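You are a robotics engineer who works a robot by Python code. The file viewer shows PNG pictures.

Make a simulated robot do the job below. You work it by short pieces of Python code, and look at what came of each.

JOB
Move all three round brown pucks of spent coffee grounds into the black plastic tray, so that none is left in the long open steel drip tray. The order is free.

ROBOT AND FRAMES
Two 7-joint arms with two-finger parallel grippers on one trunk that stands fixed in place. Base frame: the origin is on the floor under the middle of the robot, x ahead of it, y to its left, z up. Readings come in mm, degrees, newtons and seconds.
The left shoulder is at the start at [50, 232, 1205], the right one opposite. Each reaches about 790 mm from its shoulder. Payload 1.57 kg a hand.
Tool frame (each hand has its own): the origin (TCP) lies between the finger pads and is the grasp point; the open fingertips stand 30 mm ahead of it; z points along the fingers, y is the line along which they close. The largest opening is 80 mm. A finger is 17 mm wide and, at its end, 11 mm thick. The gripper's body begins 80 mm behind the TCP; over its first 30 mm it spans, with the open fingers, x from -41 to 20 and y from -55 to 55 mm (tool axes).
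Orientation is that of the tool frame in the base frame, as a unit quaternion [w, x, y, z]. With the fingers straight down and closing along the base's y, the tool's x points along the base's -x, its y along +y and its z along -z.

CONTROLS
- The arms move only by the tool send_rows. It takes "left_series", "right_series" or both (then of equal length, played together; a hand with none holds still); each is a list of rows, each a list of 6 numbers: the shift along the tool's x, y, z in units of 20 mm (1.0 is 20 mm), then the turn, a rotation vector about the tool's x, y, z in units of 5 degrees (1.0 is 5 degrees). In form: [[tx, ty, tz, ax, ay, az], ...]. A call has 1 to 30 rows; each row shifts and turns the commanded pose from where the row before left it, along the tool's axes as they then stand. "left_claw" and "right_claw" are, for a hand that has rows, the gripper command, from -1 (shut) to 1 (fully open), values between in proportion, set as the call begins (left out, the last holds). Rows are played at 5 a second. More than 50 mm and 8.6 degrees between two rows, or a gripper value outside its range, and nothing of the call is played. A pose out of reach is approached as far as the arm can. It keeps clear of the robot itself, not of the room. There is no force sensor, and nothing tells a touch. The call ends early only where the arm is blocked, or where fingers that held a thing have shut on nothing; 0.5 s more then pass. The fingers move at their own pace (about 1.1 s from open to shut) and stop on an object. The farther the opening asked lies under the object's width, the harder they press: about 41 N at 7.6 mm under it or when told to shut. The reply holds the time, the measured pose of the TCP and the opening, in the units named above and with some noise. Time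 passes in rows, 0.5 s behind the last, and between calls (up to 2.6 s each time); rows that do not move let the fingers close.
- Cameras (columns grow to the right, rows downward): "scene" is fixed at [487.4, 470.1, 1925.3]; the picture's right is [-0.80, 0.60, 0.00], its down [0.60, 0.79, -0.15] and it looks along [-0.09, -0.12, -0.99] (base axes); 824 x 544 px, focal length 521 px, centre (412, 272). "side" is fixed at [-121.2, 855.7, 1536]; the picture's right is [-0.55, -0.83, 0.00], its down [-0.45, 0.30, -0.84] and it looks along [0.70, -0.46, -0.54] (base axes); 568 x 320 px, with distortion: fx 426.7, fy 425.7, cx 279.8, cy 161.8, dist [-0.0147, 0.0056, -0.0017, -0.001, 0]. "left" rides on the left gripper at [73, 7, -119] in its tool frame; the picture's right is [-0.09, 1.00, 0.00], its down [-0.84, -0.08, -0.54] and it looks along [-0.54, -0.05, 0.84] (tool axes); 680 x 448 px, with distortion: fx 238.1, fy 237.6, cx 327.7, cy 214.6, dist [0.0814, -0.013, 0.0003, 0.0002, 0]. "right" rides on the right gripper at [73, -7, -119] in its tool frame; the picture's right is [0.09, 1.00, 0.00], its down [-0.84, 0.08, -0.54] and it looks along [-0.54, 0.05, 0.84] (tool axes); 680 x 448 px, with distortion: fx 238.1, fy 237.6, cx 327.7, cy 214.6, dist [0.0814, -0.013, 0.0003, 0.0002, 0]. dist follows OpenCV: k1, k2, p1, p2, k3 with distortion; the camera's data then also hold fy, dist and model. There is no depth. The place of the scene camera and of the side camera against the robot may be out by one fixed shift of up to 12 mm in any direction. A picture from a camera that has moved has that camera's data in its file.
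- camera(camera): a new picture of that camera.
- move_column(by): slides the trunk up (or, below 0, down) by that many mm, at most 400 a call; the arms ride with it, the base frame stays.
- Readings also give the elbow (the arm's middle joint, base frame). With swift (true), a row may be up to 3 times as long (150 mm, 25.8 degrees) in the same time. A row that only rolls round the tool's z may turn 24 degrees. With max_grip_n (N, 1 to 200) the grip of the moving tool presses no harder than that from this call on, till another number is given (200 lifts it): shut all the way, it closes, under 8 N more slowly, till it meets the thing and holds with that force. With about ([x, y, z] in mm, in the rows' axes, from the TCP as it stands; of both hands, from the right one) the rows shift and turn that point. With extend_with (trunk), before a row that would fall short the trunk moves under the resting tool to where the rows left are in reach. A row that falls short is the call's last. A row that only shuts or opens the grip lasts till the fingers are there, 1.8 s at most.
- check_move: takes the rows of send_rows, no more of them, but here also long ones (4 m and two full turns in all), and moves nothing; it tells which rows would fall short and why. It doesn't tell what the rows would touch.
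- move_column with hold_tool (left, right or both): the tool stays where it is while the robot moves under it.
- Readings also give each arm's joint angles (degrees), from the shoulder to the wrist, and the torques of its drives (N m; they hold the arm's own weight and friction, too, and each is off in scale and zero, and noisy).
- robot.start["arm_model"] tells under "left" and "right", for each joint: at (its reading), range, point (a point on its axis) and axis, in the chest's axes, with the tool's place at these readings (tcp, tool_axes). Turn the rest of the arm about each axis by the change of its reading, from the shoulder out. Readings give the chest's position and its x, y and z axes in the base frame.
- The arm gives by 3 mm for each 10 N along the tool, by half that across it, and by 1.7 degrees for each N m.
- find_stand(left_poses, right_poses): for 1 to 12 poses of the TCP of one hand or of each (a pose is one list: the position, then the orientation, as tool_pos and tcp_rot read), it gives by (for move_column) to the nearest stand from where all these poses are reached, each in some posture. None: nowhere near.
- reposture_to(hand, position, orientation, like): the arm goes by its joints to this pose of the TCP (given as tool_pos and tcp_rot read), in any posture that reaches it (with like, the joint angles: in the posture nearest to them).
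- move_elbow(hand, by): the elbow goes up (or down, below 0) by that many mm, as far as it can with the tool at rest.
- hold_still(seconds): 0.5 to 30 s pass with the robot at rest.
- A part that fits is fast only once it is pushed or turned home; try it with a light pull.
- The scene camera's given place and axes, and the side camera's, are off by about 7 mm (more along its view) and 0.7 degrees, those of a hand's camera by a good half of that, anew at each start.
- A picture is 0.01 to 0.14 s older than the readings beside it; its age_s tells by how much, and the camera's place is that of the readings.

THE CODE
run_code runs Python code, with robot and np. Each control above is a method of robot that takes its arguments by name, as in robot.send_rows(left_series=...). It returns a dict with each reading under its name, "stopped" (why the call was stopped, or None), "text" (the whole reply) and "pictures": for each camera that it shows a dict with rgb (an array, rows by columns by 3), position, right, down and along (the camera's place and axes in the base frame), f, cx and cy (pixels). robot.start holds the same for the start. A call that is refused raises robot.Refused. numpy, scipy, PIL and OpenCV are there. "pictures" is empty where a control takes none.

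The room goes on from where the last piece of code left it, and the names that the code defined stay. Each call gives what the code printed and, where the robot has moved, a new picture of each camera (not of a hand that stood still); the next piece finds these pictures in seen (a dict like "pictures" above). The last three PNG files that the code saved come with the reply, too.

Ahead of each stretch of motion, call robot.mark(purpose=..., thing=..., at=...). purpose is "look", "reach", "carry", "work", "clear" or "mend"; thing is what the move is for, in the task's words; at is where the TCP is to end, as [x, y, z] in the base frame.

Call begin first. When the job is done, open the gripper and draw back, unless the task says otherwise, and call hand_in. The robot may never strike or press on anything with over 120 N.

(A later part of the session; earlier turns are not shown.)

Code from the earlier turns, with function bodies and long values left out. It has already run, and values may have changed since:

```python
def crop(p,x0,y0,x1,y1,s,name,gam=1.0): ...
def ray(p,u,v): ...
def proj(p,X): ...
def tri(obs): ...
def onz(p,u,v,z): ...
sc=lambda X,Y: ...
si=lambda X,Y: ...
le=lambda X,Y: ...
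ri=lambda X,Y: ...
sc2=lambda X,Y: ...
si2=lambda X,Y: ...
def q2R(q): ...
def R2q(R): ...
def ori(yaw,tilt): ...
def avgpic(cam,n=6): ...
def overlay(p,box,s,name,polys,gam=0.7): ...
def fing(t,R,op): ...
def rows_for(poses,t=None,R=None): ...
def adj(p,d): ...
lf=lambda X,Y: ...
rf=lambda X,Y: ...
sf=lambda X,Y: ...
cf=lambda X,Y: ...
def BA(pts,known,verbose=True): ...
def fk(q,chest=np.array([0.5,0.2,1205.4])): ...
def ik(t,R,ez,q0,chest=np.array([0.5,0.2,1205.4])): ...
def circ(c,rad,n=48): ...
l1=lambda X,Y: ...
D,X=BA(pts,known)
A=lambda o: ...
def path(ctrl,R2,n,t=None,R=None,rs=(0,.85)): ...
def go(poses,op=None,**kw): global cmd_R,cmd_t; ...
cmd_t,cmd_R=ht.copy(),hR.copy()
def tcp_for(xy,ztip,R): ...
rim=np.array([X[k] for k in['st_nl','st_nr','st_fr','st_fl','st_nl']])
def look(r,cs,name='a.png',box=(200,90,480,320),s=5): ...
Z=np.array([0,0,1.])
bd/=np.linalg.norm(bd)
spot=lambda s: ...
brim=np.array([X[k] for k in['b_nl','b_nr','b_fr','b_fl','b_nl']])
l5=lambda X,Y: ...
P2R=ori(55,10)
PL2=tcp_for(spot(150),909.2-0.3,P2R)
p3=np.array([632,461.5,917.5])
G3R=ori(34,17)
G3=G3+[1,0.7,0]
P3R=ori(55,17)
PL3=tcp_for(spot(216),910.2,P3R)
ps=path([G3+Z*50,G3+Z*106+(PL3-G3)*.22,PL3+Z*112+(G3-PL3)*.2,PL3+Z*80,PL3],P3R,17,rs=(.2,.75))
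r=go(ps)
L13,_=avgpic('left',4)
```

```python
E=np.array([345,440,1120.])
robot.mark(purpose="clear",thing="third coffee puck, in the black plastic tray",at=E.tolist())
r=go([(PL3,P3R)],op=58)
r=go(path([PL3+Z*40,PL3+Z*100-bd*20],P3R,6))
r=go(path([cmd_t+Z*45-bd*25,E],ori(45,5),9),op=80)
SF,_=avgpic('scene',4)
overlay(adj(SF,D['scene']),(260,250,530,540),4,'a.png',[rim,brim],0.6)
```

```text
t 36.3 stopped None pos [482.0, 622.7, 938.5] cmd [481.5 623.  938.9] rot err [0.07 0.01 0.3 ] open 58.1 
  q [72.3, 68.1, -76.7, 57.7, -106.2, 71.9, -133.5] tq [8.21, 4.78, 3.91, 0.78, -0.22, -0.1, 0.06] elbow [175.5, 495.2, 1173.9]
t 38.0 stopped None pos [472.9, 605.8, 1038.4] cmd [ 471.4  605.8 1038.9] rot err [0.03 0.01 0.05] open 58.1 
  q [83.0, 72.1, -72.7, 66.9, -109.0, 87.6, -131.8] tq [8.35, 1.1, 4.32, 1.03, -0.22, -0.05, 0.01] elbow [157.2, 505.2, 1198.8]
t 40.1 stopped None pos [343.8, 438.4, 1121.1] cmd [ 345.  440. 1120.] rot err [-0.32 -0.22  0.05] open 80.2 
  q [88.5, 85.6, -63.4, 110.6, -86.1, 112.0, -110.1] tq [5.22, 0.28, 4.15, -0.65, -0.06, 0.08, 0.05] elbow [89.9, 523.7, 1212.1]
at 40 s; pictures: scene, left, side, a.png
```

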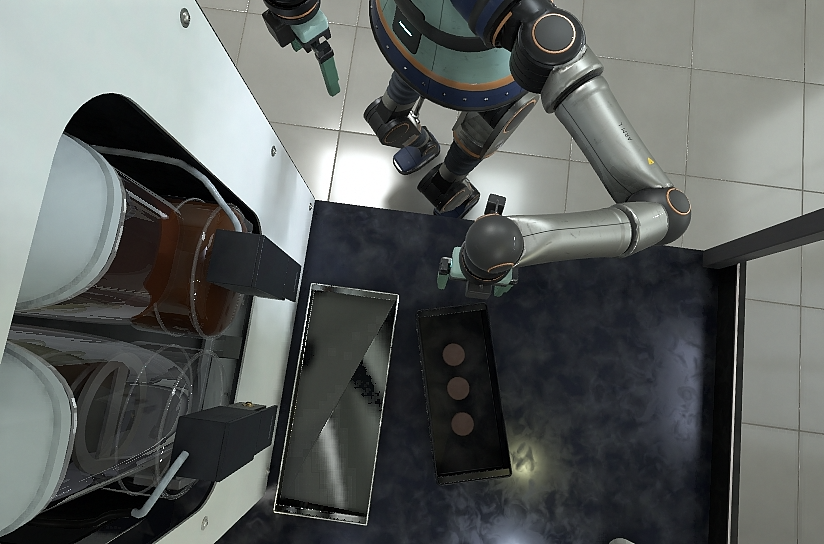

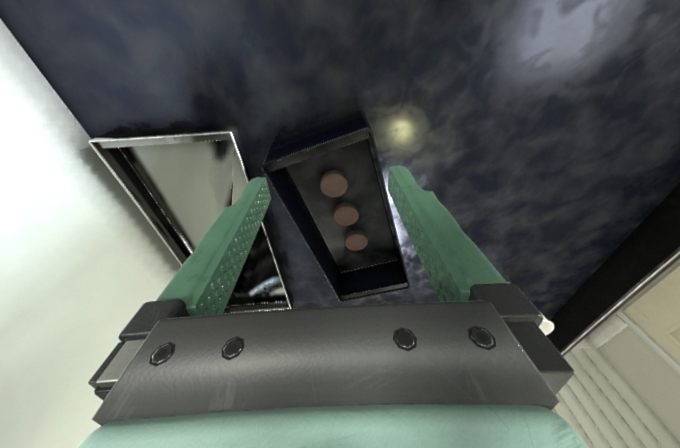

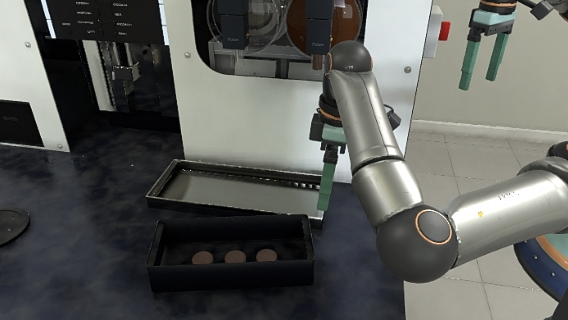

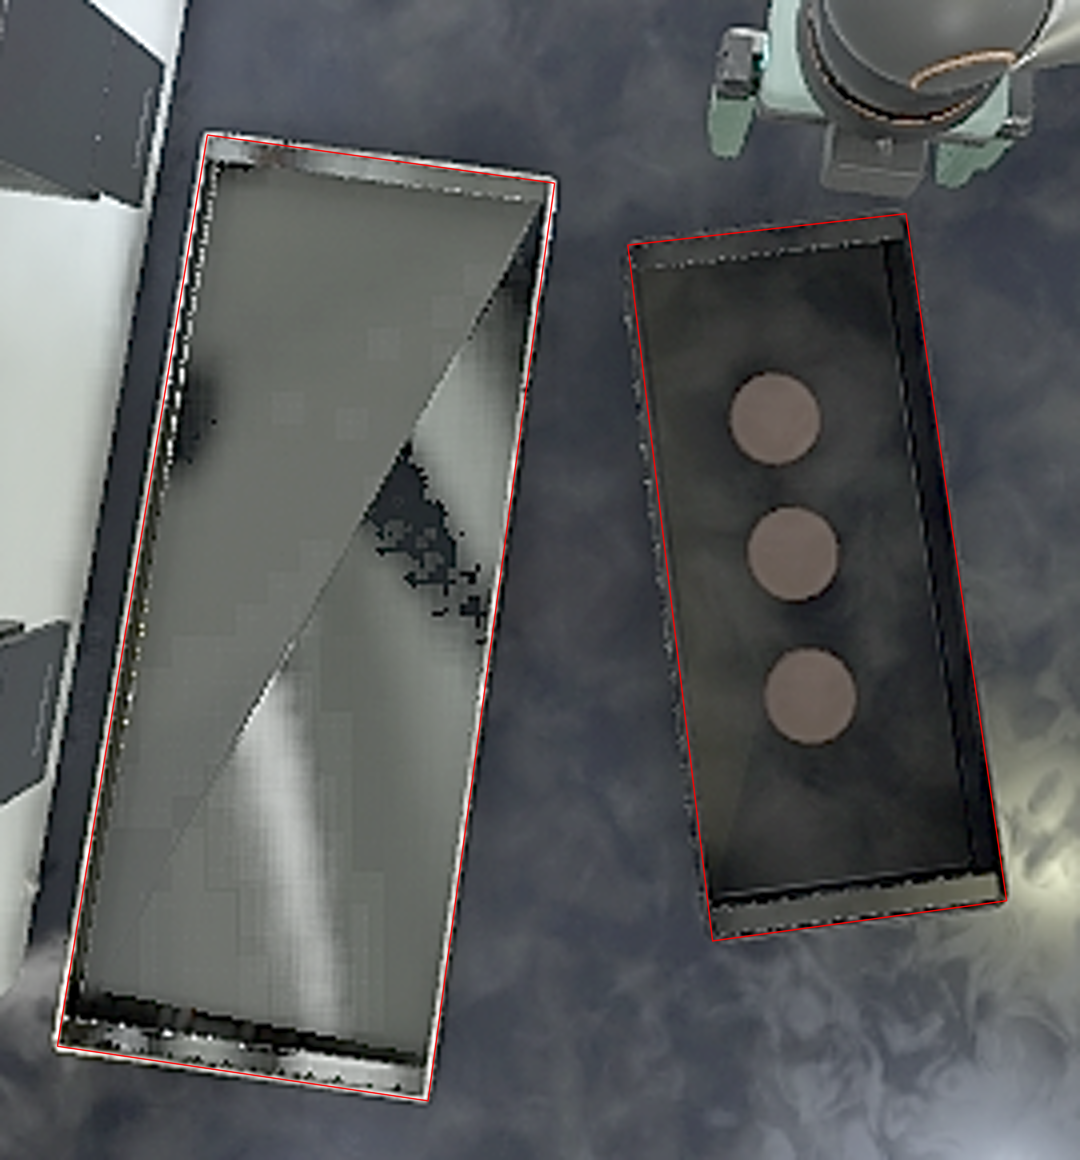

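Request:
hand_in()

```text
Handed in.
```

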